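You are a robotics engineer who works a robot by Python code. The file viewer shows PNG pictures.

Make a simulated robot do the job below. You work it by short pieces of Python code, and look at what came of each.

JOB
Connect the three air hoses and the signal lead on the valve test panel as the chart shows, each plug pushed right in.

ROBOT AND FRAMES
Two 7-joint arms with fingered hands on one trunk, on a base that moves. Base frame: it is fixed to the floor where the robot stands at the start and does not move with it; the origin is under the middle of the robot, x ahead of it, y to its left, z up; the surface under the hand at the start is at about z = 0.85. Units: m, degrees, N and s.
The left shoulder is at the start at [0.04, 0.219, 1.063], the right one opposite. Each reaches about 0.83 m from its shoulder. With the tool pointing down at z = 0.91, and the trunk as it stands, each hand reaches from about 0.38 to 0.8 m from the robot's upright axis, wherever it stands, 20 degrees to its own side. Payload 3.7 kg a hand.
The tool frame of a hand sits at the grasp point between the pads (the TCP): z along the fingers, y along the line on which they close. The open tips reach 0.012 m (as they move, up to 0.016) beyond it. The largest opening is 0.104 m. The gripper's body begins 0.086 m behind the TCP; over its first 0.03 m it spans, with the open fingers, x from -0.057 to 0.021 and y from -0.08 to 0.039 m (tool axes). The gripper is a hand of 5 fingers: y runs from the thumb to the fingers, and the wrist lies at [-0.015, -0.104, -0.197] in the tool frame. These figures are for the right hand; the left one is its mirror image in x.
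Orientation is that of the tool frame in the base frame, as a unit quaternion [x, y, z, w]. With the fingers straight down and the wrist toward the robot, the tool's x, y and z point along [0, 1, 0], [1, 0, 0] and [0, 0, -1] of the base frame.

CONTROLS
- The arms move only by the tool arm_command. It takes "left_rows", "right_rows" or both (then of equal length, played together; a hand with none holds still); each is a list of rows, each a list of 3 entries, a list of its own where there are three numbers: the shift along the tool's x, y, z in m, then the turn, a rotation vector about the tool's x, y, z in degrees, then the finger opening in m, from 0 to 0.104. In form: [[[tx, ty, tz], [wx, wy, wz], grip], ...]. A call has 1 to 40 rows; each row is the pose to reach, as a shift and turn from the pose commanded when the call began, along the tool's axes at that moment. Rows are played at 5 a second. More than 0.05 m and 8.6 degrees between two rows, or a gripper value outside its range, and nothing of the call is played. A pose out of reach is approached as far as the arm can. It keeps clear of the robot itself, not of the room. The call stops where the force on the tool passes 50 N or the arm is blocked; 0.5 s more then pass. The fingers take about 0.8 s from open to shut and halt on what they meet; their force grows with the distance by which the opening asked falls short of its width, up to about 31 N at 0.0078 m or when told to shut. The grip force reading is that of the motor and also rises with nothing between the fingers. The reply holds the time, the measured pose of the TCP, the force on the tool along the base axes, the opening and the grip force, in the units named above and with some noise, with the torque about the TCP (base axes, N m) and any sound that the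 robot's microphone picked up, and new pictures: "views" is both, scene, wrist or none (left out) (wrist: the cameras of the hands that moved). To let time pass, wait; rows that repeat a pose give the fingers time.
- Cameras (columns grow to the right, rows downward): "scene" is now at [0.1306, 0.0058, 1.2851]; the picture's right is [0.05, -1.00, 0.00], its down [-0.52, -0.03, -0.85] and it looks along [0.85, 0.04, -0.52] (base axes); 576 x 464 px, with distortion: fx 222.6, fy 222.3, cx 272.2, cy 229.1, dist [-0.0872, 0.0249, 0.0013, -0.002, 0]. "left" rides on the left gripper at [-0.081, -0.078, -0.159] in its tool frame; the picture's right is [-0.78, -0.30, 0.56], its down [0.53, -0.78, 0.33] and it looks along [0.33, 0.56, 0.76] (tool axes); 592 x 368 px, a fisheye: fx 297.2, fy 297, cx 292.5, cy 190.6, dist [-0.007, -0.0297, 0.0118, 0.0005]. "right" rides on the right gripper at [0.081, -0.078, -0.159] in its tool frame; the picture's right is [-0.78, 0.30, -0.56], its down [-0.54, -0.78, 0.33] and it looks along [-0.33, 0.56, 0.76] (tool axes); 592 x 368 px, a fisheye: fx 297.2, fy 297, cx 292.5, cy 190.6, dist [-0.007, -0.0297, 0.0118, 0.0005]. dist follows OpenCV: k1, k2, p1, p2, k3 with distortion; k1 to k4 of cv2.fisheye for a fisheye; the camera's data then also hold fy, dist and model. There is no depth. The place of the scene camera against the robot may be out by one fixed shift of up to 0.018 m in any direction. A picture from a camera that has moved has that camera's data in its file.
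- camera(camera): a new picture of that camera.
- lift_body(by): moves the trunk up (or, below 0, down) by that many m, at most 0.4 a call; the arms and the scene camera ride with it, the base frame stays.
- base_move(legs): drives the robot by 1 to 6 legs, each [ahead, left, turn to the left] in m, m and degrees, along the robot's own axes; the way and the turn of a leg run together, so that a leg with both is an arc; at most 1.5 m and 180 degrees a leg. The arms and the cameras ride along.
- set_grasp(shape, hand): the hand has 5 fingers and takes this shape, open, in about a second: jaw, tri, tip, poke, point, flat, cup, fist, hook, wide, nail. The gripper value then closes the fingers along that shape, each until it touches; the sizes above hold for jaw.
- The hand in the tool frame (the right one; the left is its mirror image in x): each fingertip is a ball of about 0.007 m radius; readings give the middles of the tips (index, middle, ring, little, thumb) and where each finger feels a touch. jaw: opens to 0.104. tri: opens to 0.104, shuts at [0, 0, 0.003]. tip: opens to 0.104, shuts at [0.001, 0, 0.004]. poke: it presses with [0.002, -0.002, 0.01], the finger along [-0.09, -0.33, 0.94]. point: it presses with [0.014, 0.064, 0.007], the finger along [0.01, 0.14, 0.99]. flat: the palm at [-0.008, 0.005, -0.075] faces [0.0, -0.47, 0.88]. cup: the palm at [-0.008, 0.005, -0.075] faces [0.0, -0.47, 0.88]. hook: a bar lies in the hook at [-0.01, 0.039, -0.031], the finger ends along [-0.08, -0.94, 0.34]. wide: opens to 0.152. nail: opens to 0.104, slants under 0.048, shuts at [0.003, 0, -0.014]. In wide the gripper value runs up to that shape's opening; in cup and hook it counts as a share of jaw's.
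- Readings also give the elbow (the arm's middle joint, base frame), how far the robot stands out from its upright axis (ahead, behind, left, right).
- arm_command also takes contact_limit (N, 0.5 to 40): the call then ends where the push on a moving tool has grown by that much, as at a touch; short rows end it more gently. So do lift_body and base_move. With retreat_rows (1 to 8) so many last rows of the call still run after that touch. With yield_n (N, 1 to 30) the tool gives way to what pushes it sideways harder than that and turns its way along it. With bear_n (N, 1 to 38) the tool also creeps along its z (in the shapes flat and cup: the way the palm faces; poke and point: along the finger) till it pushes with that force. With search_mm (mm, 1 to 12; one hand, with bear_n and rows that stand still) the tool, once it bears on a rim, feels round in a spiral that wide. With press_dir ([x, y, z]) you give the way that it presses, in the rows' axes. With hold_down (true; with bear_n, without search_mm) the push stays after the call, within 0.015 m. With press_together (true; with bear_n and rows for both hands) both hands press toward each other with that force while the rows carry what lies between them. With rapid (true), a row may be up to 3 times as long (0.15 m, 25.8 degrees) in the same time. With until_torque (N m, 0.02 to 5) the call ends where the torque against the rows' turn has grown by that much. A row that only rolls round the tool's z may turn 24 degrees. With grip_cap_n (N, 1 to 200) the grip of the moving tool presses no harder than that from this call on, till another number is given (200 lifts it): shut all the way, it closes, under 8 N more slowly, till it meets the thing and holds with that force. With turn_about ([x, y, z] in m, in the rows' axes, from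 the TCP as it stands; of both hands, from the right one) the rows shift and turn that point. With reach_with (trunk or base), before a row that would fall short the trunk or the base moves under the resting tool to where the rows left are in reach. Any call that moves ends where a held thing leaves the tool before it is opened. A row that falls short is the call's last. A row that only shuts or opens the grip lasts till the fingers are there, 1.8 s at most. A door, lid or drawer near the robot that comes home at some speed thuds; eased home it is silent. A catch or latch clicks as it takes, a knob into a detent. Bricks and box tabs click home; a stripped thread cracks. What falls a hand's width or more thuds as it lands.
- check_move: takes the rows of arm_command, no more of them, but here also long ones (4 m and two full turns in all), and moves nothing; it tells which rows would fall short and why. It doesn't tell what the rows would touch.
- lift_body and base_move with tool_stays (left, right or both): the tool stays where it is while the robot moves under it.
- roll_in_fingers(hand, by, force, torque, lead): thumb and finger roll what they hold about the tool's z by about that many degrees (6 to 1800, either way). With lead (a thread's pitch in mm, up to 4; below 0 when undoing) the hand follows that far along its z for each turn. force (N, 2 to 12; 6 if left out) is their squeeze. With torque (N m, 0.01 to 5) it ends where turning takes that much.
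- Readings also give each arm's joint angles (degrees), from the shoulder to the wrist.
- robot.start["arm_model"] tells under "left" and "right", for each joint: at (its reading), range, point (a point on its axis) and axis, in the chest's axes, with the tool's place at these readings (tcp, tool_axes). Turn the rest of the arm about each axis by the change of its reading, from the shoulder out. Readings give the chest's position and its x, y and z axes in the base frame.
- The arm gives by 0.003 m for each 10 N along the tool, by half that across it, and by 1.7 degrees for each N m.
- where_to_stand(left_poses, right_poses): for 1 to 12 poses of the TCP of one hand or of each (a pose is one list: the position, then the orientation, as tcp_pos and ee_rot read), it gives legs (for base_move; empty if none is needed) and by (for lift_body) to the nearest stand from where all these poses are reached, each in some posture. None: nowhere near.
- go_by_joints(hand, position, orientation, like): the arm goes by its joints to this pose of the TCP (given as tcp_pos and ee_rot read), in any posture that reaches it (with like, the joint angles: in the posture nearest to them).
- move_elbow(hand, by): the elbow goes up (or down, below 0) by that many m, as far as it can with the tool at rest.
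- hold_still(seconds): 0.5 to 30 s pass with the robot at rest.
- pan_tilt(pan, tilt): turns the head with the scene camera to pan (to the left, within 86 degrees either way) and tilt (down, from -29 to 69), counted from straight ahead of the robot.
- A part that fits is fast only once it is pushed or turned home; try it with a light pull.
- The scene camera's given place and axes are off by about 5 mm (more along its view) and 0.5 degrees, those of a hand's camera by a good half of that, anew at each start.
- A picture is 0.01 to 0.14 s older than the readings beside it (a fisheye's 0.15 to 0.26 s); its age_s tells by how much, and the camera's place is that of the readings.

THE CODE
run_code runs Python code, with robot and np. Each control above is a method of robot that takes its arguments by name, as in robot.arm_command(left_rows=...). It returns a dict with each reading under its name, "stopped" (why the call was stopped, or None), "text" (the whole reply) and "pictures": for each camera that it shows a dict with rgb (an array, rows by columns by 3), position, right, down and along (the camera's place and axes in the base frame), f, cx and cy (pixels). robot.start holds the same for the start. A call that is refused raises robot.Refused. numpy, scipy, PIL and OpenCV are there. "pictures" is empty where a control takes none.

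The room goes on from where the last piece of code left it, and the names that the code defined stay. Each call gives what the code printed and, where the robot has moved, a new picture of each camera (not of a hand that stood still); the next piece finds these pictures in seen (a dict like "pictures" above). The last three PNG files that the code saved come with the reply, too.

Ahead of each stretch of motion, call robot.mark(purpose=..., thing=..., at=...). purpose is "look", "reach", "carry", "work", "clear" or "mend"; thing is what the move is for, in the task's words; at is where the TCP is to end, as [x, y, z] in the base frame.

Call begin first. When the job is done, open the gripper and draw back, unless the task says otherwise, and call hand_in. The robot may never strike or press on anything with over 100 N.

Request:
begin()

```text
The code runs in /workdir/runs/start0.
t: 0.0
left_tcp_pos: [0.4982, 0.2894, 1.1517]
left_ee_rot: [0.707, 0.707, 0.0, 0.0]
left_contact_force: [0.5, 0.6, 0.0]
left_ft_torque: [0.0, -0.03, -0.01]
left_grip_width: 0.1037
left_grasp_force: 0.1
left_shape: jaw
left_fingertips: [[-0.0059, 0.058, 0.0036], [0.011, 0.0581, 0.0037], [0.0279, 0.0604, -0.0002], [0.043, 0.0571, -0.0197], [-0.001, -0.0588, 0.0023]]
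left_joint angles: [98.9, 43.7, -42.3, 89.1, 67.3, -115.3, 31.8]
left_elbow: [0.2765, 0.4259, 1.1168]
right_tcp_pos: [0.4687, -0.1481, 1.1146]
right_ee_rot: [0.707, 0.707, -0.001, -0.001]
right_contact_force: [0.2, -0.1, -0.1]
right_ft_torque: [-0.02, 0.0, 0.0]
right_grip_width: 0.1037
right_grasp_force: 0.1
right_shape: jaw
right_fingertips: [[0.0055, 0.0579, 0.0027], [-0.0108, 0.059, 0.0042], [-0.0278, 0.059, 0.0], [-0.0433, 0.0566, -0.0185], [-0.0002, -0.0592, 0.0018]]
right_joint angles: [100.1, 33.2, -52.1, 102.8, 71.2, -115.3, 57.8]
right_elbow: [0.3093, -0.3784, 1.1227]
trunk travel left (down, up): [-0.3, 0.171]
robot x, y, heading: [0.0026, -0.0005, -0.1]
stands out: [0.575, 0.398, 0.508, 0.456]
chest position: [0.0021, -0.0007, 1.0608]
chest axes: [[1.0, 0.0, -0.002], [0.0, 1.0, -0.0005], [0.002, 0.0005, 1.0]]
head pan, tilt: [2.7, 31.4]
at 0 s; pictures: scene, right, left
```

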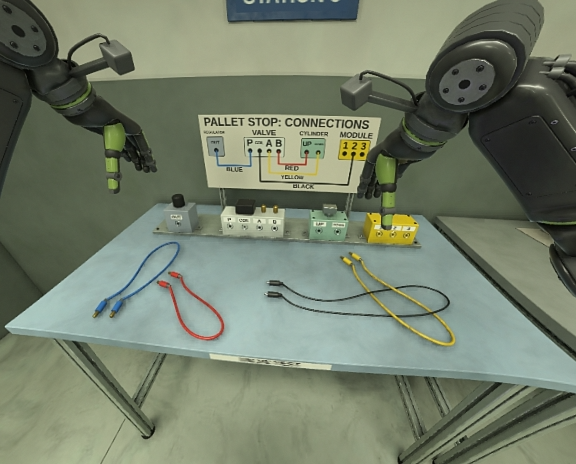

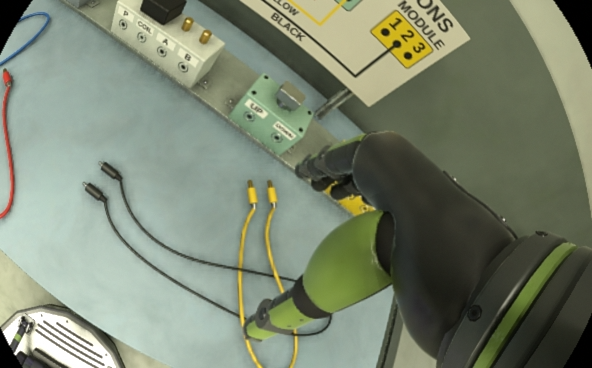

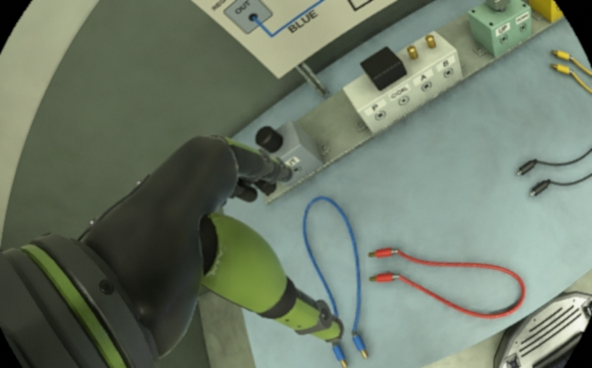

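```python
import numpy as np, cv2
from PIL import Image
S=robot.start
print(S.keys())
for k,p in S['pictures'].items():
    print(k,{a:(b if a!='rgb' else b.shape) for a,b in p.items()})
print(S['arm_model'])
def up(p,box,s,name):
    im=Image.fromarray(p['rgb']).crop(box); im=im.resize((im.width*s,im.height*s),Image.BICUBIC); im.save(name)
P=S['pictures']
up(P['scene'],(150,105,430,255),5,'a.png')
up(P['scene'],(70,220,480,380),4,'b.png')
```

```text
dict_keys(['stopped', 'text', 't', 'left_tcp_pos', 'left_ee_rot', 'left_contact_force', 'left_ft_torque', 'left_grip_width', 'left_grasp_force', 'left_shape', 'left_fingertips', 'left_joint angles', 'left_elbow', 'right_tcp_pos', 'right_ee_rot', 'right_contact_force', 'right_ft_torque', 'right_grip_width', 'right_grasp_force', 'right_shape', 'right_fingertips', 'right_joint angles', 'right_elbow', 'trunk travel left (down, up)', 'robot x, y, heading', 'stands out', 'chest position', 'chest axes', 'head pan, tilt', 'pictures', 'arm_model'])
scene {'position': array([0.1306, 0.0058, 1.2851]), 'right': array([ 4.790e-02, -9.989e-01,  4.000e-04]), 'down': array([-0.5225, -0.0254, -0.8522]), 'along': array([ 0.8513,  0.0406, -0.5232]), 'f': 222.6, 'cx': 272.2, 'cy': 229.1, 'fy': 222.3, 'dist': array([-0.0872,  0.0249,  0.0013, -0.002 ,  0.    ]), 'model': 'radial', 'age_s': 0.041, 'rgb': (464, 576, 3)}
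right {'position': array([ 0.3901, -0.0673,  1.2729]), 'right': array([ 0.2967, -0.7757,  0.557 ]), 'down': array([-0.7779, -0.5347, -0.3303]), 'along': array([ 0.554 , -0.3353, -0.762 ]), 'f': 297.2, 'cx': 292.5, 'cy': 190.6, 'fy': 297.0, 'dist': array([-0.007 , -0.0297,  0.0118,  0.0005]), 'model': 'fisheye', 'age_s': 0.171, 'rgb': (368, 592, 3)}
left {'position': array([0.4215, 0.2068, 1.3107]), 'right': array([-0.2962, -0.7767, -0.5559]), 'down': array([-0.7779,  0.5339, -0.3315]), 'along': array([ 0.5542,  0.3342, -0.7623]), 'f': 297.2, 'cx': 292.5, 'cy': 190.6, 'fy': 297.0, 'dist': array([-0.007 , -0.0297,  0.0118,  0.0005]), 'model': 'fisheye', 'age_s': 0.231, 'rgb': (368, 592, 3)}
{'left': {'at': [98.85, 43.69, -42.3, 89.12, 67.34, -115.28, 31.76], 'range': [[-66.0, 170.0], [-23.0, 147.0], [-147.0, 147.0], [2.0, 144.0], [-164.0, 164.0], [-115.0, 115.0], [-172.0, 172.0]], 'point': [[0.0379, 0.1501, 0.0007], [0.0379, 0.2186, 0.0008], [0.1059, 0.2843, 0.0115], [0.2714, 0.4279, 0.0527], [0.3188, 0.3972, 0.1301], [0.3895, 0.3024, 0.2902], [0.4227, 0.3024, 0.2464]], 'axis': [[0.0, -1.0, -0.0005], [-0.1558, -0.0005, 0.9878], [-0.7143, -0.6906, -0.113], [0.6095, -0.5346, -0.5854], [-0.3549, 0.4764, -0.8045], [-0.4194, -0.8501, -0.3184], [-0.6041, -0.0005, 0.7969]], 'slides': [False, False, False, False, False, False, False], 'tcp': [0.4945, 0.2875, 0.0933], 'tool_axes': [[0.0, 1.0, 0.0005], [1.0, 0.0, 0.0028], [0.0028, 0.0005, -1.0]]}, 'right': {'at': [100.11, 33.19, -52.12, 102.82, 71.19, -115.28, 57.84], 'range': [[-66.0, 170.0], [-23.0, 147.0], [-147.0, 147.0], [2.0, 144.0], [-164.0, 164.0], [-115.0, 115.0], [-172.0, 172.0]], 'point': [[0.0379, -0.1512, 0.0006], [0.0379, -0.2197, 0.0005], [0.1163, -0.2718, 0.0146], [0.3055, -0.3802, 0.0612], [0.3347, -0.3162, 0.1263],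 [0.3598, -0.1639, 0.252], [0.393, -0.1639, 0.2081]], 'axis': [[0.0, -1.0, -0.0005], [0.1774, 0.0005, -0.9841], [0.8236, -0.5475, 0.1482], [-0.4709, -0.5142, 0.7168], [0.1256, 0.7652, 0.6314], [0.6747, -0.5325, 0.511], [0.604, 0.0005, -0.797]], 'slides': [False, False, False, False, False, False, False], 'tcp': [0.4647, -0.1488, 0.055], 'tool_axes': [[0.0, 1.0, 0.0005], [1.0, 0.0, 0.0027], [0.0027, 0.0005, -1.0]]}}
at 0 s; pictures: a.png, b.png
```

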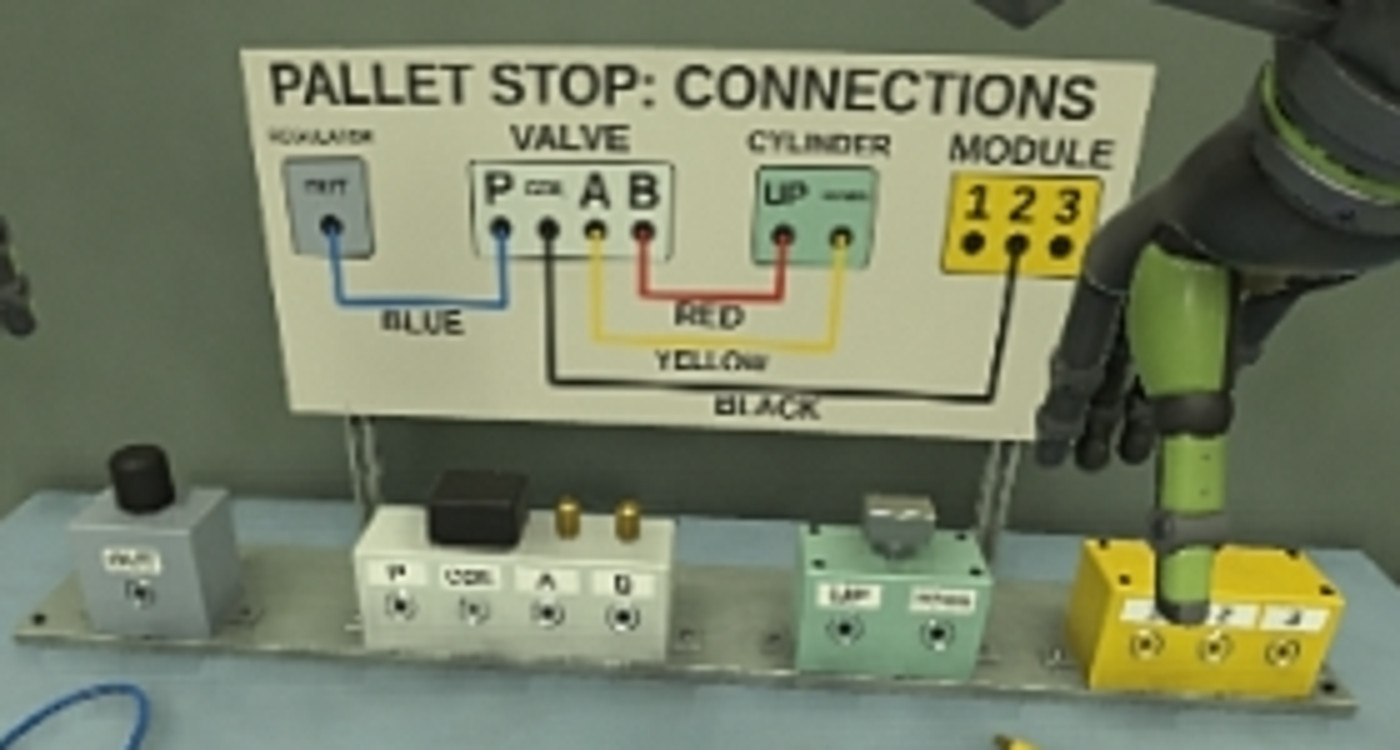

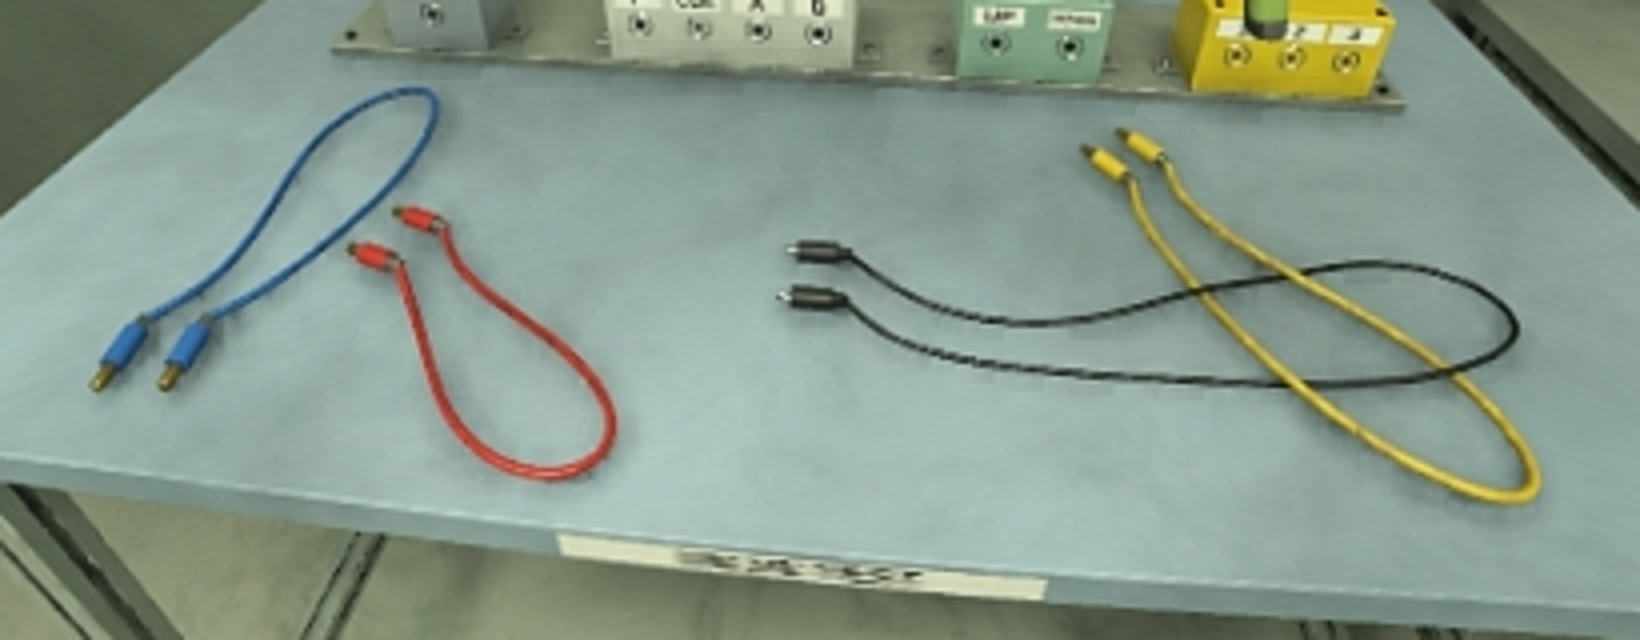

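```python
up(P['right'],(60,0,360,230),5,'a.png')
up(P['left'],(250,0,592,210),5,'b.png')
up(P['left'],(290,140,592,368),5,'c.png')
```

```text
at 0 s; pictures: a.png, b.png, c.png
```

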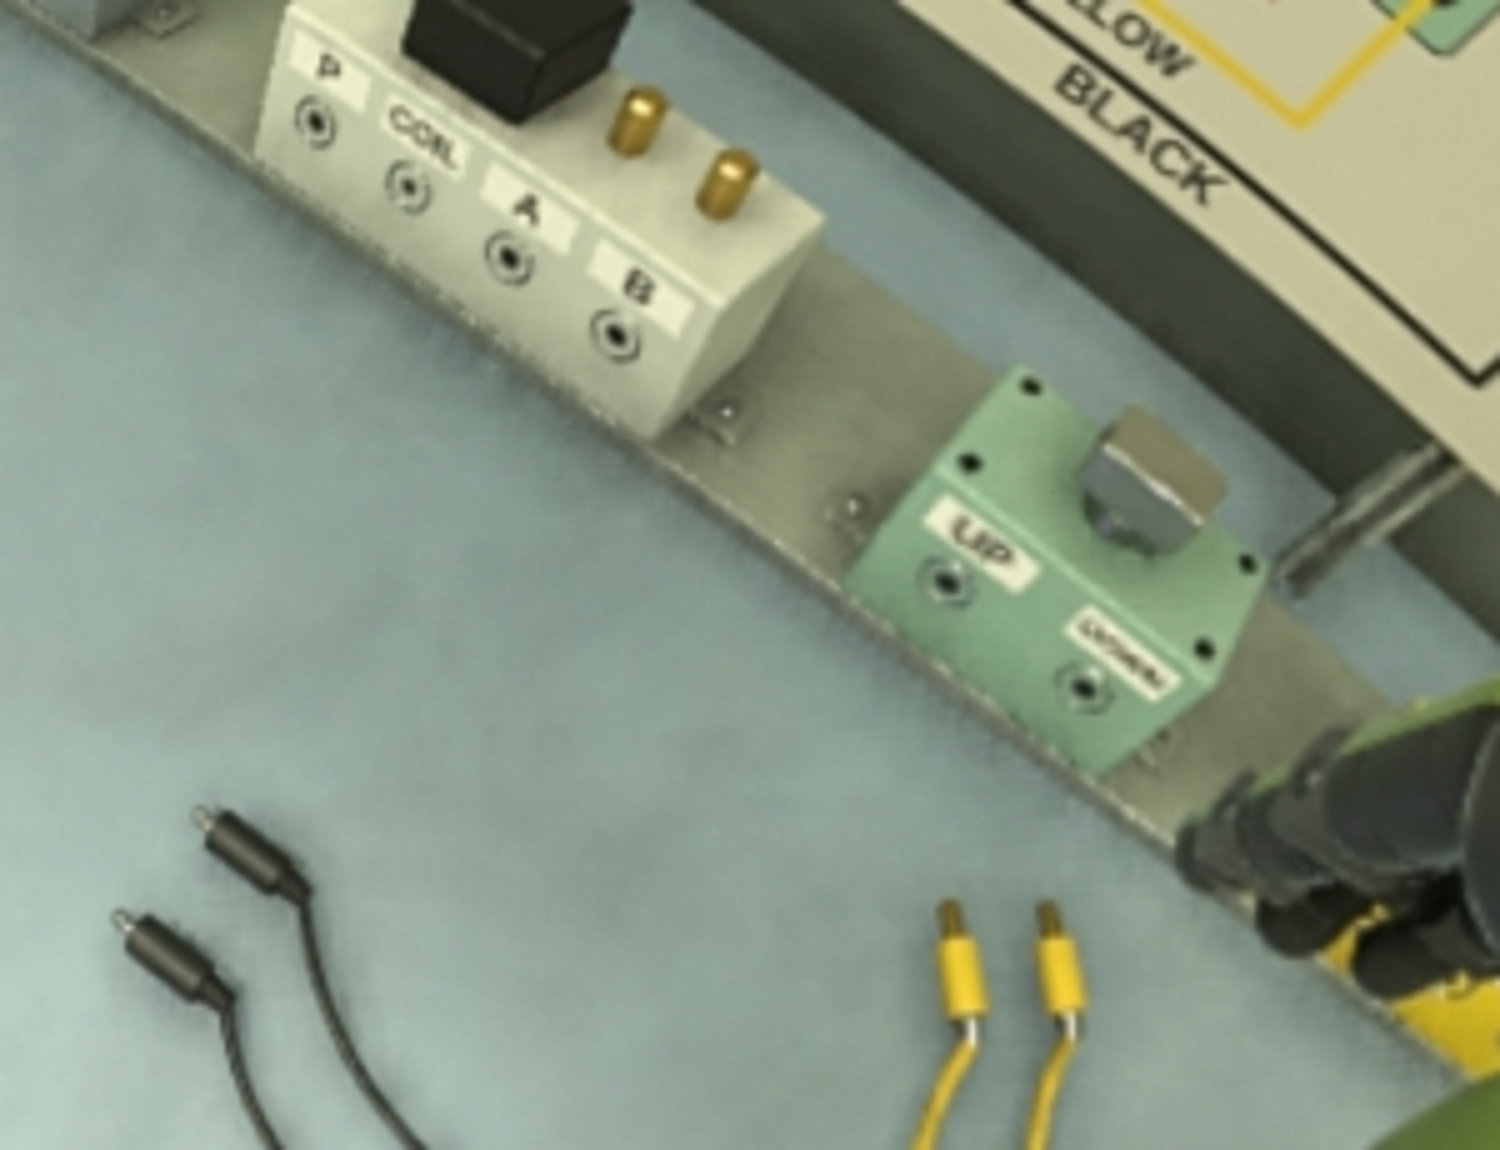

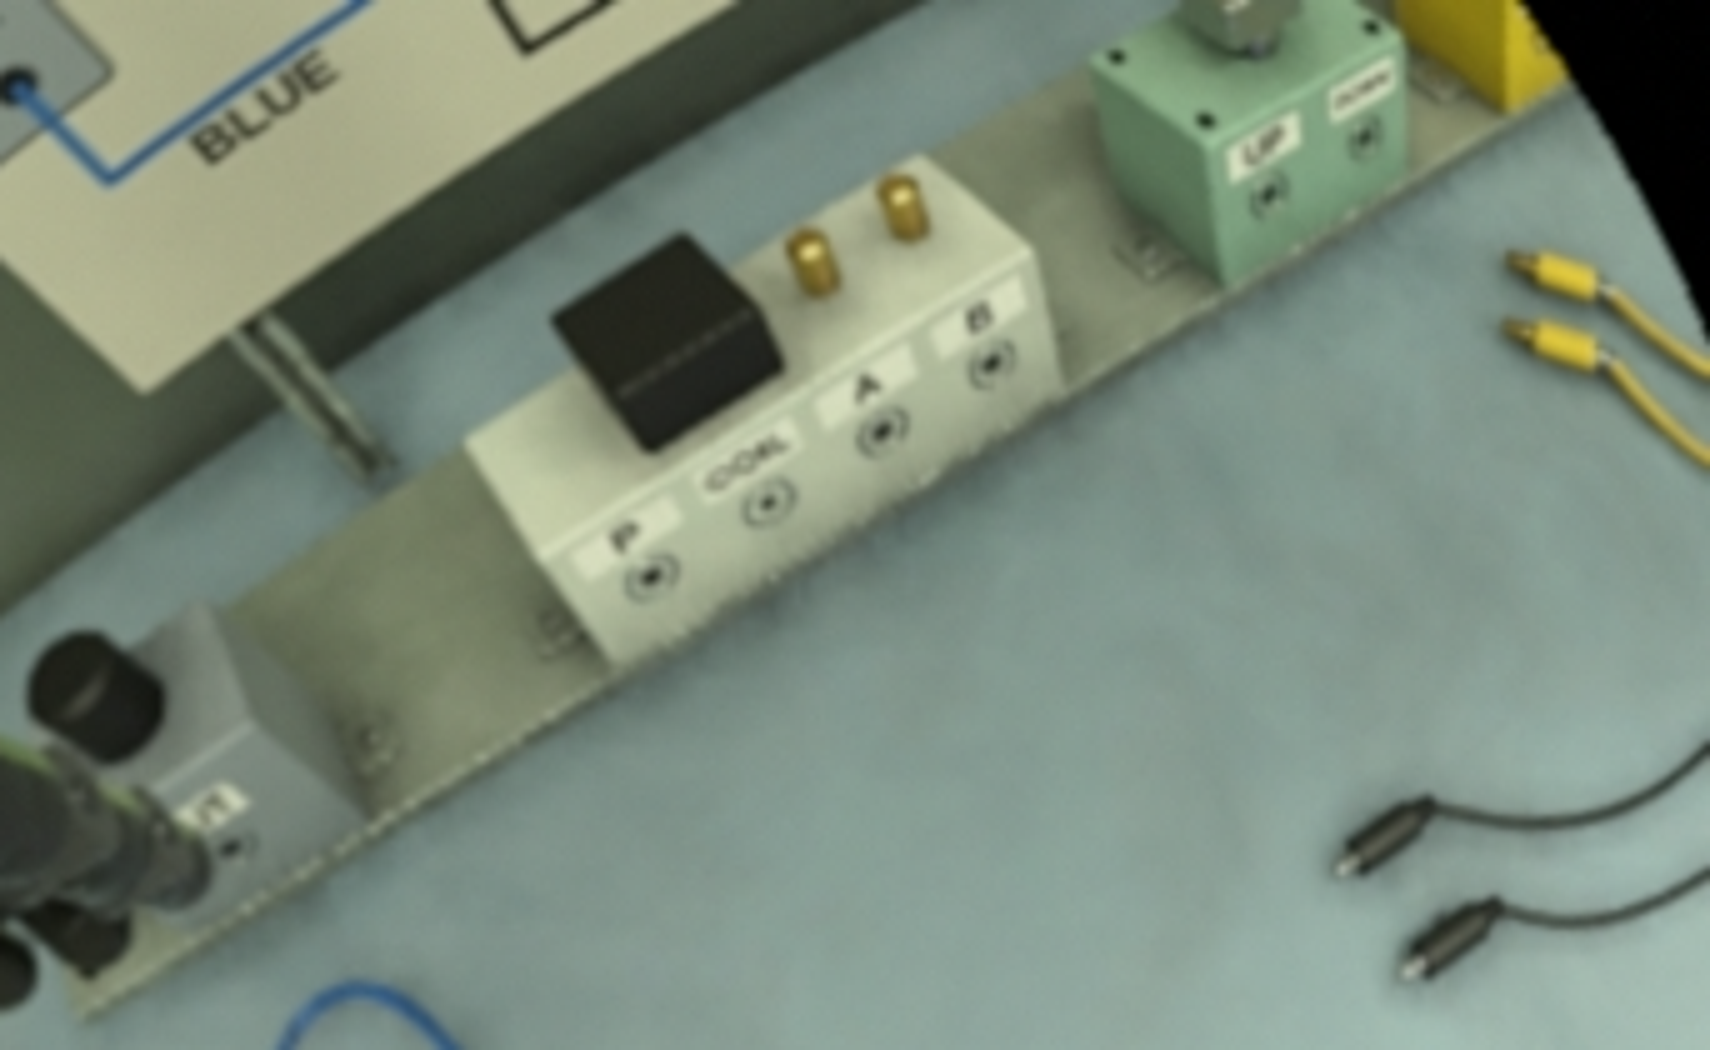

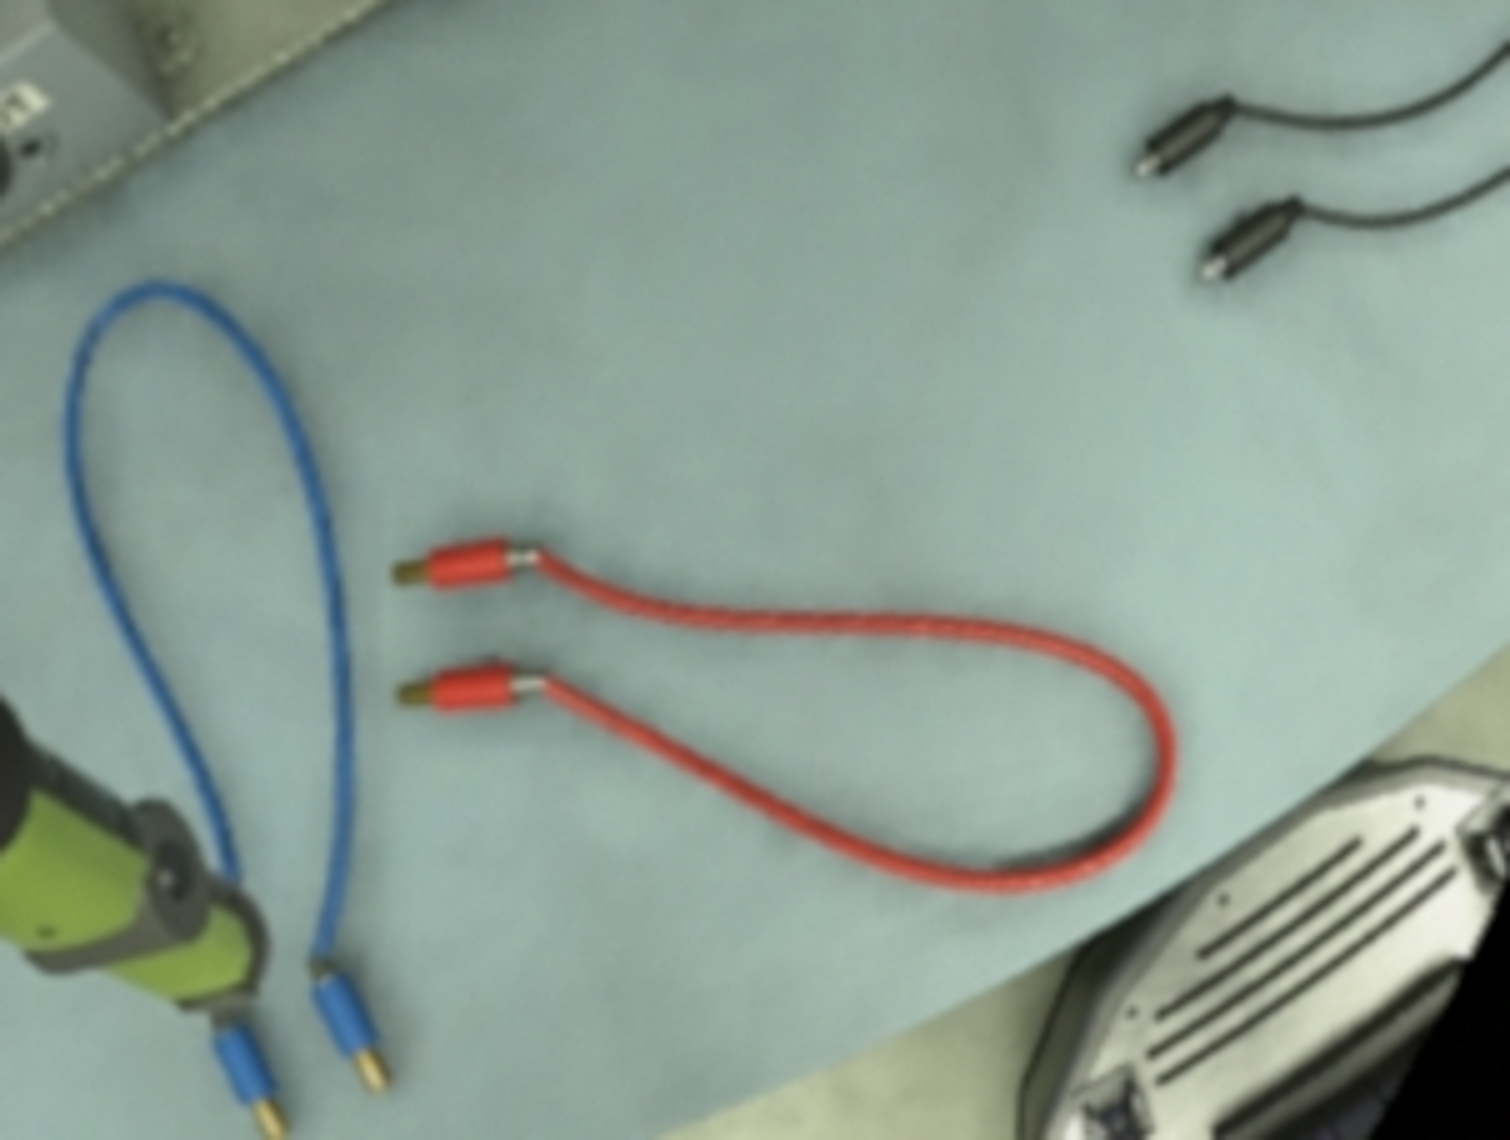

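```python
from scipy.spatial.transform import Rotation as Rot
from scipy.optimize import least_squares
def camR(p): 
    M=np.array([p['right'],p['down'],p['along']]).T
    U,_,Vt=np.linalg.svd(M); return U@Vt
def Kof(p): return np.array([[p['f'],0,p['cx']],[0,p['fy'],p['cy']],[0,0,1.]])
def ray(p,uv):
    a=np.array([[uv]],float)
    if p['model']=='fisheye': n=cv2.fisheye.undistortPoints(a,Kof(p),np.array(p['dist'],float))[0,0]
    else: n=cv2.undistortPointsIter(a,Kof(p),np.array(p['dist'],float),None,None,(3,100,1e-9))[0,0]
    d=camR(p)@np.array([n[0],n[1],1]); return np.array(p['position']),d/np.linalg.norm(d)
def proj(p,X):
    X=np.atleast_2d(np.array(X,float)); c=(X-p['position'])@camR(p)
    if p['model']=='fisheye':
        r=np.hypot(c[:,0],c[:,1]); th=np.arctan2(r,c[:,2]); k=p['dist']
        td=th*(1+k[0]*th**2+k[1]*th**4+k[2]*th**6+k[3]*th**8)
        s=td/np.maximum(r,1e-12)
        return np.c_[p['f']*c[:,0]*s+p['cx'],p['fy']*c[:,1]*s+p['cy']]
    return cv2.projectPoints(c.reshape(-1,1,3),np.zeros(3),np.zeros(3),Kof(p),np.array(p['dist'],float))[0][:,0]
def onz(p,uv,z):
    o,d=ray(p,uv); return o+d*(z-o[2])/d[2]
def tri(obs):
    A=np.zeros((3,3));b=np.zeros(3)
    for p,uv in obs:
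        o,d=ray(p,uv);M=np.eye(3)-np.outer(d,d);A+=M;b+=M@o
    X=np.linalg.solve(A,b)
    return X,[np.round(proj(p,X)[0]-uv,1) for p,uv in obs]
def px(box,s,X,Y): return np.array([box[0]+(X+.5)/s-.5,box[1]+(Y+.5)/s-.5])
np.set_printoptions(precision=4,suppress=True,linewidth=150)
sa=lambda X,Y:px((150,105),5,X,Y); sb=lambda X,Y:px((70,220),4,X,Y)
ra=lambda X,Y:px((60,0),5,X,Y); lb=lambda X,Y:px((250,0),5,X,Y); lc=lambda X,Y:px((290,140),5,X,Y)
O={'OUT':dict(scene=sa(141,594),left=lb(232,849)),
'P':dict(scene=sa(401,606),left=lb(651,577),right=ra(316,122)),
'COIL':dict(scene=sa(473,610),left=lb(769,502),right=ra(409,187)),
'A':dict(scene=sa(547,613),left=lb(883,431),right=ra(510,258)),
'B':dict(scene=sa(624,617),left=lb(992,363),right=ra(616,335)),
'UP':dict(scene=sa(845,628),left=lb(1269,194),right=ra(947,582)),
'DOWN':dict(scene=sa(938,634),left=lb(1364,137),right=ra(1085,688)),
'k1tip':dict(scene=sb(787,250),left=lb(1343,870),right=ra(198,813)),
'k2tip':dict(scene=sb(778,296),left=lb(1409,973),right=ra(117,916)),
'k1end':dict(scene=sb(851,254),left=lb(1431,803),right=ra(306,892)),
'k2end':dict(scene=sb(847,301),left=lb(1499,906),right=ra(230,1002)),
'y1tip':dict(scene=sb(1084,148),left=lb(1507,330),right=ra(949,903)),
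'y2tip':dict(scene=sb(1119,132),left=lb(1510,261),right=ra(1047,903)),
'r1tip':dict(scene=sb(394,211),left=lc(393,574)),
'r2tip':dict(scene=sb(349,248),left=lc(398,695)),
'b1tip':dict(scene=sb(95,388),left=lc(278,1136)),
'b2tip':dict(scene=sb(165,388),left=lc(380,1088)),
}
for k,o in O.items():
    X,e=tri([(P[c],uv) for c,uv in o.items()]); 
    s=''
    if len(o)==3:
        X2,e2=tri([(P[c],uv) for c,uv in o.items() if c!='scene']); s=(X2,e2)
    print(k,X,e,s)
```

```text
OUT [0.7434 0.3532 0.9193] [array([-1.6,  0.6]), array([ 1.3, -2.7])] 
P [0.7381 0.1781 0.9156] [array([-1.9,  1.2]), array([ 1.7, -2.8]), array([ 1. , -0.7])] (array([0.7417, 0.1829, 0.9083]), [array([-0.1, -0.3]), array([-0.2,  0.2])])
COIL [0.7365 0.1302 0.9148] [array([-1.7,  1.2]), array([ 1.4, -2.6]), array([ 0.9, -0.6])] (array([0.7396, 0.1338, 0.9083]), [array([-0.2, -0.3]), array([-0.3,  0.3])])
A [0.7349 0.0821 0.9144] [array([-1.6,  1.3]), array([ 1.2, -2.8]), array([ 0.8, -0.6])] (array([0.738 , 0.0851, 0.9075]), [array([-0.2, -0.5]), array([-0.4,  0.4])])
B [0.7333 0.0336 0.9138] [array([-1.9,  1.4]), array([ 1.2, -2.8]), array([ 1.2, -0.3])] (array([0.7358, 0.0364, 0.9076]), [array([-0.2, -0.5]), array([-0.4,  0.4])])
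UP [ 0.7279 -0.1067  0.9128] [array([-1.7,  1.5]), array([ 0.7, -2.6]), array([1.1, 0. ])] (array([ 0.73  , -0.1054,  0.907 ]), [array([-0.3, -0.7]), array([-0.6,  0.6])])
DOWN [ 0.7269 -0.1659  0.9109] [array([-1.7,  1.4]), array([ 0.5, -2.5]), array([0.9, 0.3])] (array([ 0.7287, -0.165 ,  0.9057]), [array([-0.4, -0.8]), array([-0.7,  0.7])])
k1tip [0.5345 0.0448 0.8741] [array([-2. ,  1.6]), array([ 1.8, -3.1]), array([ 0.6, -0.9])] (array([0.5352, 0.0472, 0.8654]), [array([-0.2, -0.4]), array([-0.3,  0.4])])
k2tip [0.4963 0.0467 0.8744] [array([-1.8,  1.6]), array([ 1.8, -2.9]), array([ 0.4, -1.1])] (array([0.4964, 0.0488, 0.8659]), [array([-0.1, -0.3]), array([-0.2,  0.2])])
k1end [0.5343 0.0045 0.8725] [array([-2.1,  1.6]), array([ 1.6, -3.3]), array([ 0.6, -0.7])] (array([0.535 , 0.0064, 0.8639]), [array([-0.2, -0.6]), array([-0.4,  0.5])])
k2end [0.4955 0.0059 0.8721] [array([-2. ,  1.8]), array([ 1.7, -3.5]), array([ 0.2, -1. ])] (array([0.4958, 0.0073, 0.862 ]), [array([-0.3, -0.6]), array([-0.5,  0.6])])
y1tip [ 0.6497 -0.1666  0.8711] [array([-1.9,  1.5]), array([ 0.5, -3.2]), array([0.5, 0.5])] (array([ 0.6517, -0.1663,  0.8641]), [array([-0.5, -1.3]), array([-1.1,  1.1])])
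y2tip [ 0.6717 -0.1981  0.8707] [array([-1.8,  1.3]), array([ 0.3, -2.8]), array([0.6, 0.9])] (array([ 0.6728, -0.197 ,  0.8658]), [array([-0.5, -1.2]), array([-1.,  1.])])
r1tip [0.5577 0.3126 0.875 ] [array([-1.8,  0.5]), array([ 1.5, -2.6])] 
r2tip [0.5222 0.3271 0.8748] [array([-1.8,  0.5]), array([ 1.5, -2.4])] 
b1tip [0.4064 0.4169 0.8768] [array([-1.6,  0.2]), array([ 1.2, -1.4])] 
b2tip [0.4104 0.3795 0.8751] [array([-2.1,  0.3]), array([ 1.6, -2.1])]
at 0 s; pictures: none, as the robot has not moved
```

```python
def avg(cam,n=6):
    ps=[robot.camera(camera=cam)['pictures'][cam] for _ in range(n)]
    q=dict(ps[-1]); q['rgb']=np.mean([p['rgb'].astype(float) for p in ps],0).round().astype(np.uint8)
    for k in ('position','right','down','along'): q[k]=np.mean([p[k] for p in ps],0)
    return q
r=robot.camera(camera='right'); print(r.keys(), r['text'])
A0={c:avg(c) for c in ('scene','left','right')}
for c in A0: print(c,A0[c]['position'],A0[c]['along'])
up(A0['right'],(200,160,380,368),6,'a.png')
up(A0['right'],(280,0,500,130),6,'b.png')
up(A0['scene'],(190,335,350,385),8,'c.png')
```

```text
dict_keys(['stopped', 'text', 'taken', 'pictures']) taken
scene [0.1306 0.0058 1.2851] [ 0.8513  0.0406 -0.5232]
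left [0.4215 0.2068 1.3107] [ 0.5542  0.3342 -0.7623]
right [ 0.3901 -0.0673  1.2729] [ 0.554  -0.3353 -0.762 ]
at 0 s; pictures: a.png, b.png, c.png
```

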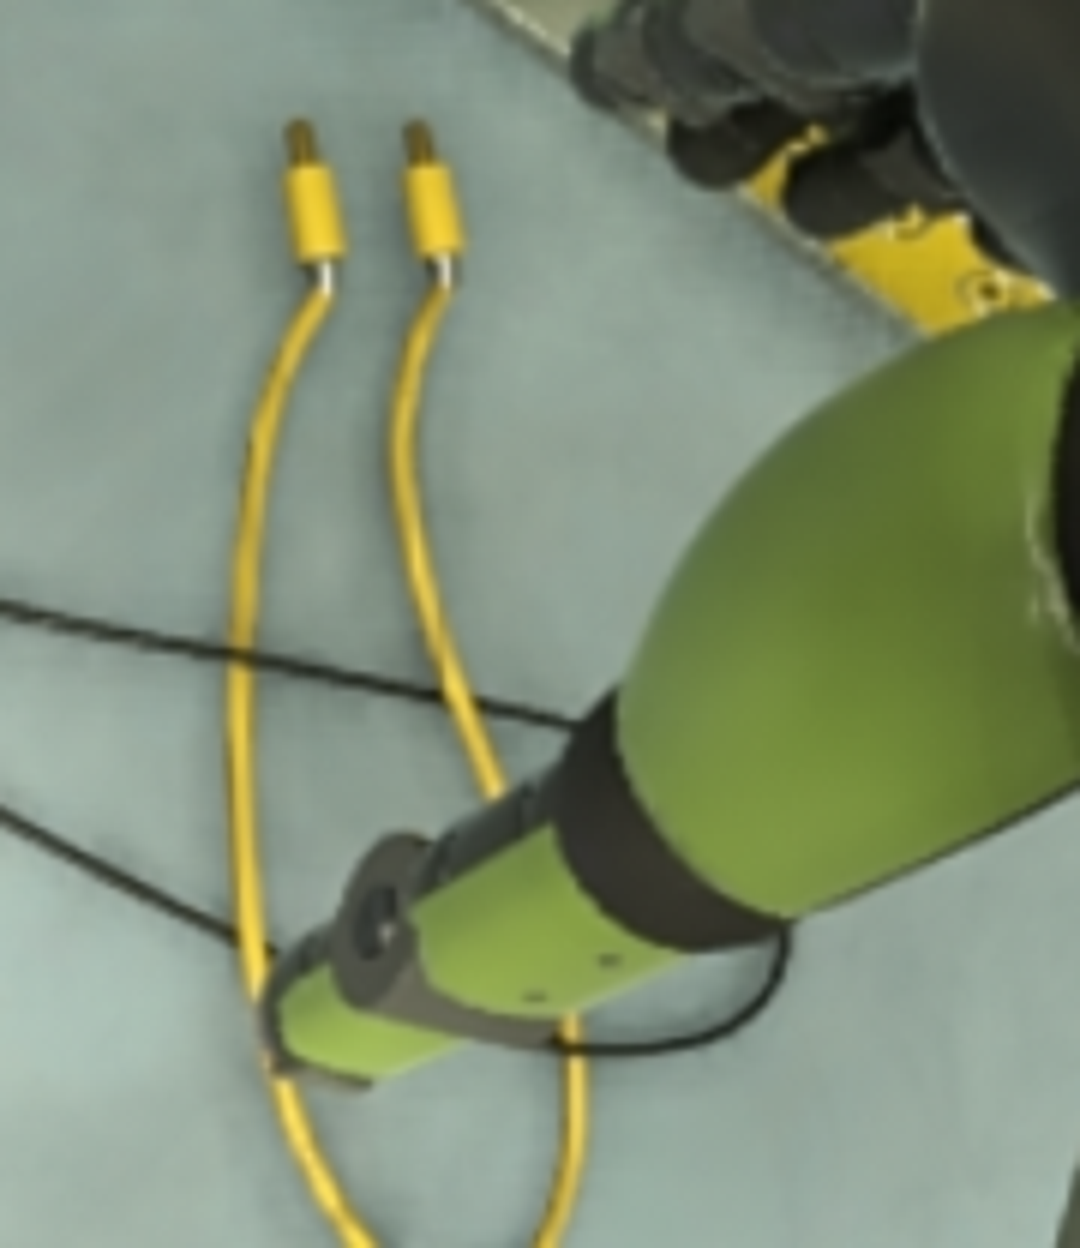

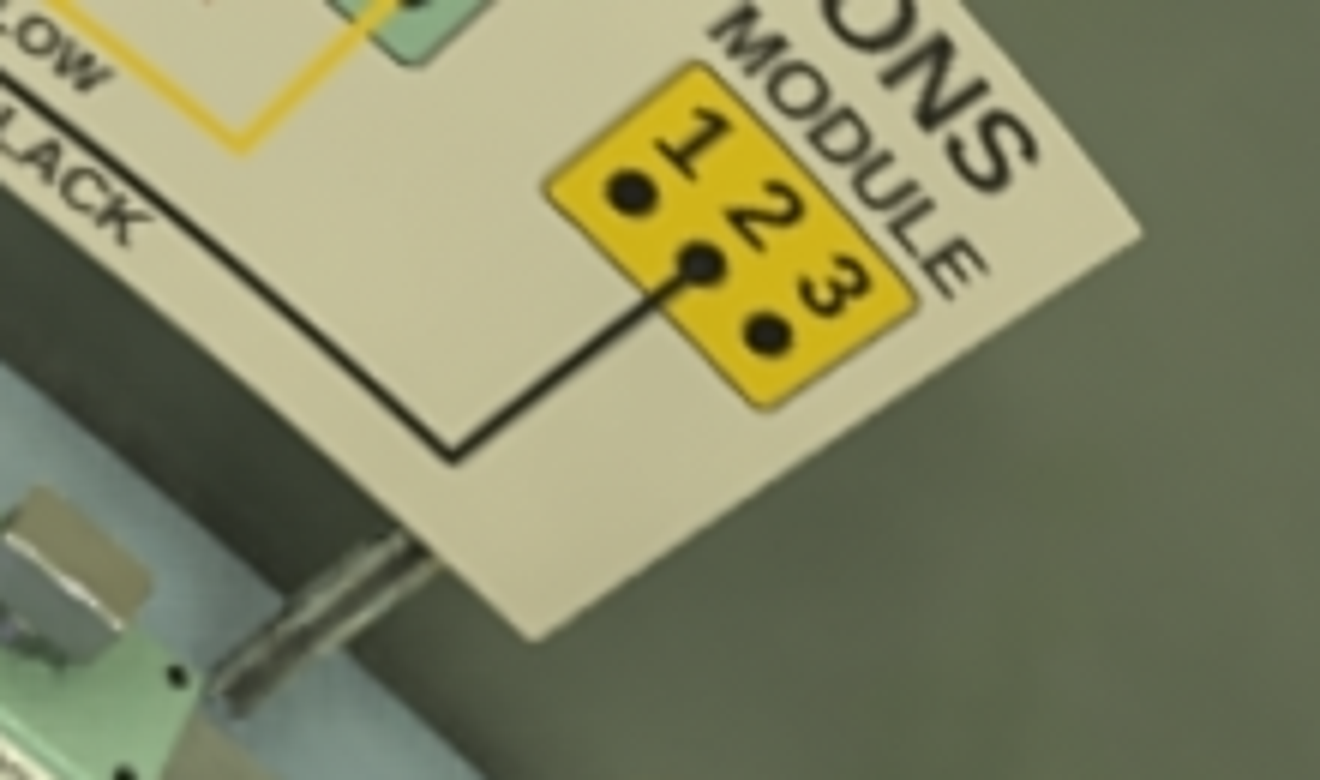

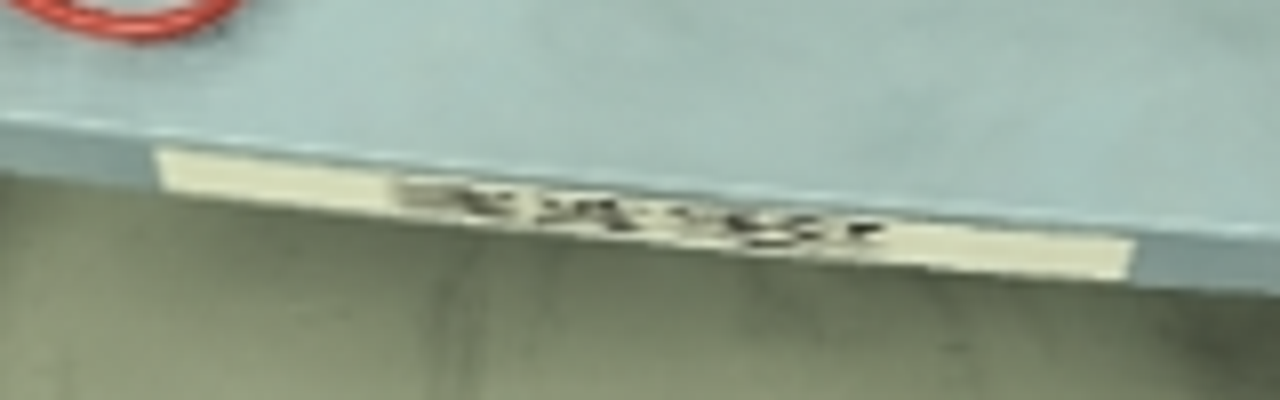

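```python
rb=lambda X,Y:px((280,0),6,X,Y); rc=lambda X,Y:px((200,160),6,X,Y)
O.update({'chBL':dict(scene=sa(291,410),left=lb(143,394)),
'chTR':dict(scene=sa(1156,65),right=rb(1143,234)),
'ch1':dict(scene=sa(973,243),right=rb(632,193)),
'ch2':dict(scene=sa(1017,244),right=rb(701,264)),
'ch3':dict(scene=sa(1060,246),right=rb(768,334)),
'chK':dict(scene=sa(992,399),right=rb(453,461)),
'chY':dict(scene=sa(833,349),right=rb(241,149)),
'chOUT':dict(scene=sa(330,225),left=lb(17,87)),
'chBlu':dict(scene=sa(340,301),left=lb(111,181)),
'chK2':dict(scene=sa(552,381),left=lb(527,50)),
'M3':dict(scene=sa(1283,653),right=rc(989,291)),
'vTR':dict(scene=sa(671,549),left=lb(1030,250),right=ra(720,305)),
'vBR':dict(scene=sa(667,661),left=lb(1062,395),right=ra(650,440)),
'sc1':dict(scene=sa(818,561),left=lb(1206,121),right=ra(969,463)),
'sc2':dict(scene=sa(816,529),left=lb(1117,57),right=ra(1030,386)),
'sc3':dict(scene=sa(975,571),left=lb(1371,27),right=ra(1204,650)),
})
def adj(p,x):
    q=dict(p); R=camR(p); R2=R@Rot.from_rotvec(x[3:6]).as_matrix()
    q['position']=np.array(p['position'])+R@x[:3]; q['right'],q['down'],q['along']=R2.T; return q
names=list(O); X0=np.array([tri([(P[c],uv) for c,uv in O[k].items()])[0] for k in names])
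sig={'scene':np.r_[[.011]*3,[np.radians(.4)]*3],'left':np.r_[[.002,.002,.003],[np.radians(.25)]*3],'right':np.r_[[.002,.002,.003],[np.radians(.25)]*3]}
cs=['scene','left','right']
def res(v):
    r=[];Q={c:adj(P[c],v[6*i:6*i+6]) for i,c in enumerate(cs)}
    for i,c in enumerate(cs): r+=list(v[6*i:6*i+6]/sig[c])
    for j,k in enumerate(names):
        for c,uv in O[k].items(): r+=list((proj(Q[c],v[18+3*j:21+3*j])[0]-uv)/.35)
    return np.array(r)
s=least_squares(res,np.r_[np.zeros(18),X0.ravel()],loss='soft_l1',x_scale='jac')
CAL={c:s.x[6*i:6*i+6] for i,c in enumerate(cs)}
for c in cs: print(c,CAL[c][:3],np.degrees(CAL[c][3:]))
print(np.sqrt(np.mean(s.fun[18:]**2))*.35)
W={k:s.x[18+3*j:21+3*j] for j,k in enumerate(names)}
for k in W: print(k,W[k])
Q={c:adj(P[c],CAL[c]) for c in cs}
```

```text
scene [-0.0059  0.0099 -0.0024] [ 0.0397 -0.0757 -0.0973]
left [ 0.0003  0.0003 -0.001 ] [ 0.0815 -0.0581 -0.1564]
right [ 0.0003 -0.0007  0.0008] [-0.3242 -0.0986  0.1064]
0.3240737511973091
OUT [0.7533 0.3635 0.904 ]
P [0.7443 0.1824 0.9053]
COIL [0.7418 0.1332 0.9055]
A [0.7398 0.0842 0.9054]
B [0.7375 0.0351 0.9054]
UP [ 0.7311 -0.107   0.9054]
DOWN [ 0.7298 -0.1668  0.9039]
k1tip [0.5353 0.0464 0.8653]
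k2tip [0.4963 0.0482 0.8659]
k1end [0.535  0.0056 0.864 ]
k2end [0.4956 0.0069 0.8632]
y1tip [ 0.652  -0.1678  0.8633]
y2tip [ 0.674  -0.1995  0.8632]
r1tip [0.5599 0.3197 0.8608]
r2tip [0.5233 0.3344 0.8605]
b1tip [0.404  0.4262 0.8623]
b2tip [0.4079 0.3876 0.8614]
chBL [0.9117 0.2967 0.9763]
chTR [ 0.8679 -0.2828  1.2303]
ch1 [ 0.8987 -0.1952  1.112 ]
ch2 [ 0.8882 -0.2221  1.1146]
ch3 [ 0.8876 -0.2515  1.1145]
chK [ 0.8899 -0.2233  1.0044]
chY [ 0.9018 -0.1064  1.0346]
chOUT [0.9073 0.2478 1.1153]
chBlu [0.9103 0.2477 1.061 ]
chK2 [0.9045 0.0947 1.0049]
M3 [ 0.7201 -0.3882  0.9027]
vTR [0.7379 0.0075 0.9434]
vBR [0.7373 0.0075 0.8706]
sc1 [ 0.742  -0.0877  0.9453]
sc2 [ 0.7914 -0.0902  0.945 ]
sc3 [ 0.738  -0.1861  0.945 ]
at 0 s; pictures: none, as the robot has not moved
```

```python
AM=S['arm_model']
def fk(h,q,full=False):
    m=AM[h]; R=np.eye(3); t=np.zeros(3); pts=[]
    for i in range(7):
        a=np.array(m['axis'][i]);a=a/np.linalg.norm(a); p=np.array(m['point'][i])
        pts.append(R@p+t)
        Ri=Rot.from_rotvec(a*np.radians(q[i]-m['at'][i])).as_matrix()
        t=t+R@(p-Ri@p); R=R@Ri
    T=R@np.array(m['tcp'])+t; Rt=R@np.array(m['tool_axes']).T
    return (T,Rt,pts) if full else (T,Rt)
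def ik(h,pos,R,q0,chest=np.array([0.0021,-0.0007,1.0608]),w=1e-4):
    rg=np.array(AM[h]['range']); lo,hi=rg[:,0],rg[:,1]
    q0=np.clip(q0,lo+.01,hi-.01)
    def f(q):
        T,Rt=fk(h,q); return np.r_[(T+chest-pos),.2*Rot.from_matrix(Rt@R.T).as_rotvec(),w*np.radians(q-q0)*10]
    s=least_squares(f,q0,bounds=(lo,hi),max_nfev=60); return s.x,np.linalg.norm(s.fun[:6])
def toolR(h,head,tilt=0,roll=0):
    # head: heading of the index side; tilt>0: fingers point toward the plug's tip; roll about plug axis
    f=np.array([np.cos(np.radians(head)),np.sin(np.radians(head)),0]); z=np.array([0,0,-1.])
    x=f if h=='right' else -f; y=np.cross(z,x); R=np.array([x,y,z]).T
    ax=np.cross(z,f)
    R=Rot.from_rotvec(ax*np.radians(tilt)).as_matrix()@R
    return Rot.from_rotvec(f*np.radians(roll)).as_matrix()@R
qs={h:np.array(S[h+'_joint angles']) for h in ('left','right')}
import time;t0=time.time()
for h,ks in (('right',['M3','DOWN','UP','B','A','COIL','P']),('left',['OUT','P','COIL','A','B','UP'])):
  for dx in (0,.1,.18):
    ch=np.array([0.0021+dx,-0.0007,1.0608])
    for k in ks:
        q,e=ik(h,W[k]-[.013,0,0],toolR(h,-2.4),qs[h],ch)
        print(h,dx,k,np.round(q),round(e,3))
print(time.time()-t0)
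```

```text
right 0 M3 [ 92.   9. -71.   8.  34. -87.  89.] 0.033
right 0 DOWN [ 92. -10. -70.   8.  35. -95. 104.] 0.05
right 0 UP [ 91. -15. -56.   8.  22. -96. 108.] 0.062
right 0 B [ 94. -23. -90.  10.  59. -92. 120.] 0.103
right 0 A [ 94. -23. -90.  15.  61. -90. 125.] 0.122
right 0 COIL [ 94. -23. -90.  20.  63. -88. 130.] 0.143
right 0 P [ 94. -23. -90.  24.  64. -85. 134.] 0.166
right 0.1 M3 [  86.   31.  -71.   54.   40. -113.  102.] 0.0
right 0.1 DOWN [  93.    3.  -89.   38.   60. -115.  120.] 0.0
right 0.1 UP [  92.  -13.  -77.   17.   45. -113.  113.] 0.0
right 0.1 B [  95.  -23.  -90.   18.   63. -108.  126.] 0.048
right 0.1 A [  95.  -23.  -90.   24.   66. -106.  132.] 0.07
right 0.1 COIL [  95.  -23.  -90.   29.   69. -102.  137.] 0.094
right 0.1 P [ 96. -23. -90.  32.  71. -98. 141.] 0.12
right 0.18 M3 [  95.   47.  -91.   83.   62. -115.  121.] 0.0
right 0.18 DOWN [ 103.   16. -104.   74.   84. -115.  144.] 0.0
right 0.18 UP [ 103.    6. -105.   65.   88. -115.  145.] 0.0
right 0.18 B [ 100.  -23. -107.   28.   88. -115.  136.] 0.008
right 0.18 A [  97.  -23.  -95.   33.   78. -115.  141.] 0.034
right 0.18 COIL [  96.  -23.  -90.   37.   75. -113.  146.] 0.061
right 0.18 P [  97.  -23.  -90.   41.   77. -107.  150.] 0.09
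left 0 OUT [ 91.   7. -65.   8.  28. -82.  87.] 0.048
left 0 P [ 90. -10. -28.   8.  -9. -91.  96.] 0.051
left 0 COIL [ 90. -14. -34.   8.  -3. -93. 100.] 0.057
left 0 A [ 91. -17. -45.   8.   9. -93. 104.] 0.066
left 0 B [ 91. -21. -44.   8.   9. -93. 108.] 0.076
left 0 UP [ 94. -23. -90.  18.  60. -90. 124.] 0.12
left 0.1 OUT [  85.   22.  -64.   42.   31. -108.   93.] 0.0
left 0.1 P [  89.    4.  -75.   38.   43. -115.  110.] 0.0
left 0.1 COIL [  89.   -6.  -68.   28.   35. -115.  109.] 0.0
left 0.1 A [  93.  -19.  -71.    8.   37. -108.  107.] 0.004
left 0.1 B [  94.  -23.  -81.    8.   48. -107.  112.] 0.016
left 0.1 UP [  95.  -23.  -90.   28.   66. -105.  131.] 0.07
left 0.18 OUT [  90.   41.  -83.   76.   55. -115.  113.] 0.0
left 0.18 P [ 101.   19. -100.   73.   77. -115.  136.] 0.0
left 0.18 COIL [ 101.   11. -101.   69.   80. -115.  139.] 0.0
left 0.18 A [ 102.    3. -102.   62.   83. -115.  140.] 0.0
left 0.18 B [ 101.   -6. -104.   52.   85. -115.  140.] 0.0
left 0.18 UP [  97.  -23.  -91.   37.   74. -115.  141.] 0.037
5.605353832244873
at 0 s; pictures: none, as the robot has not moved
```

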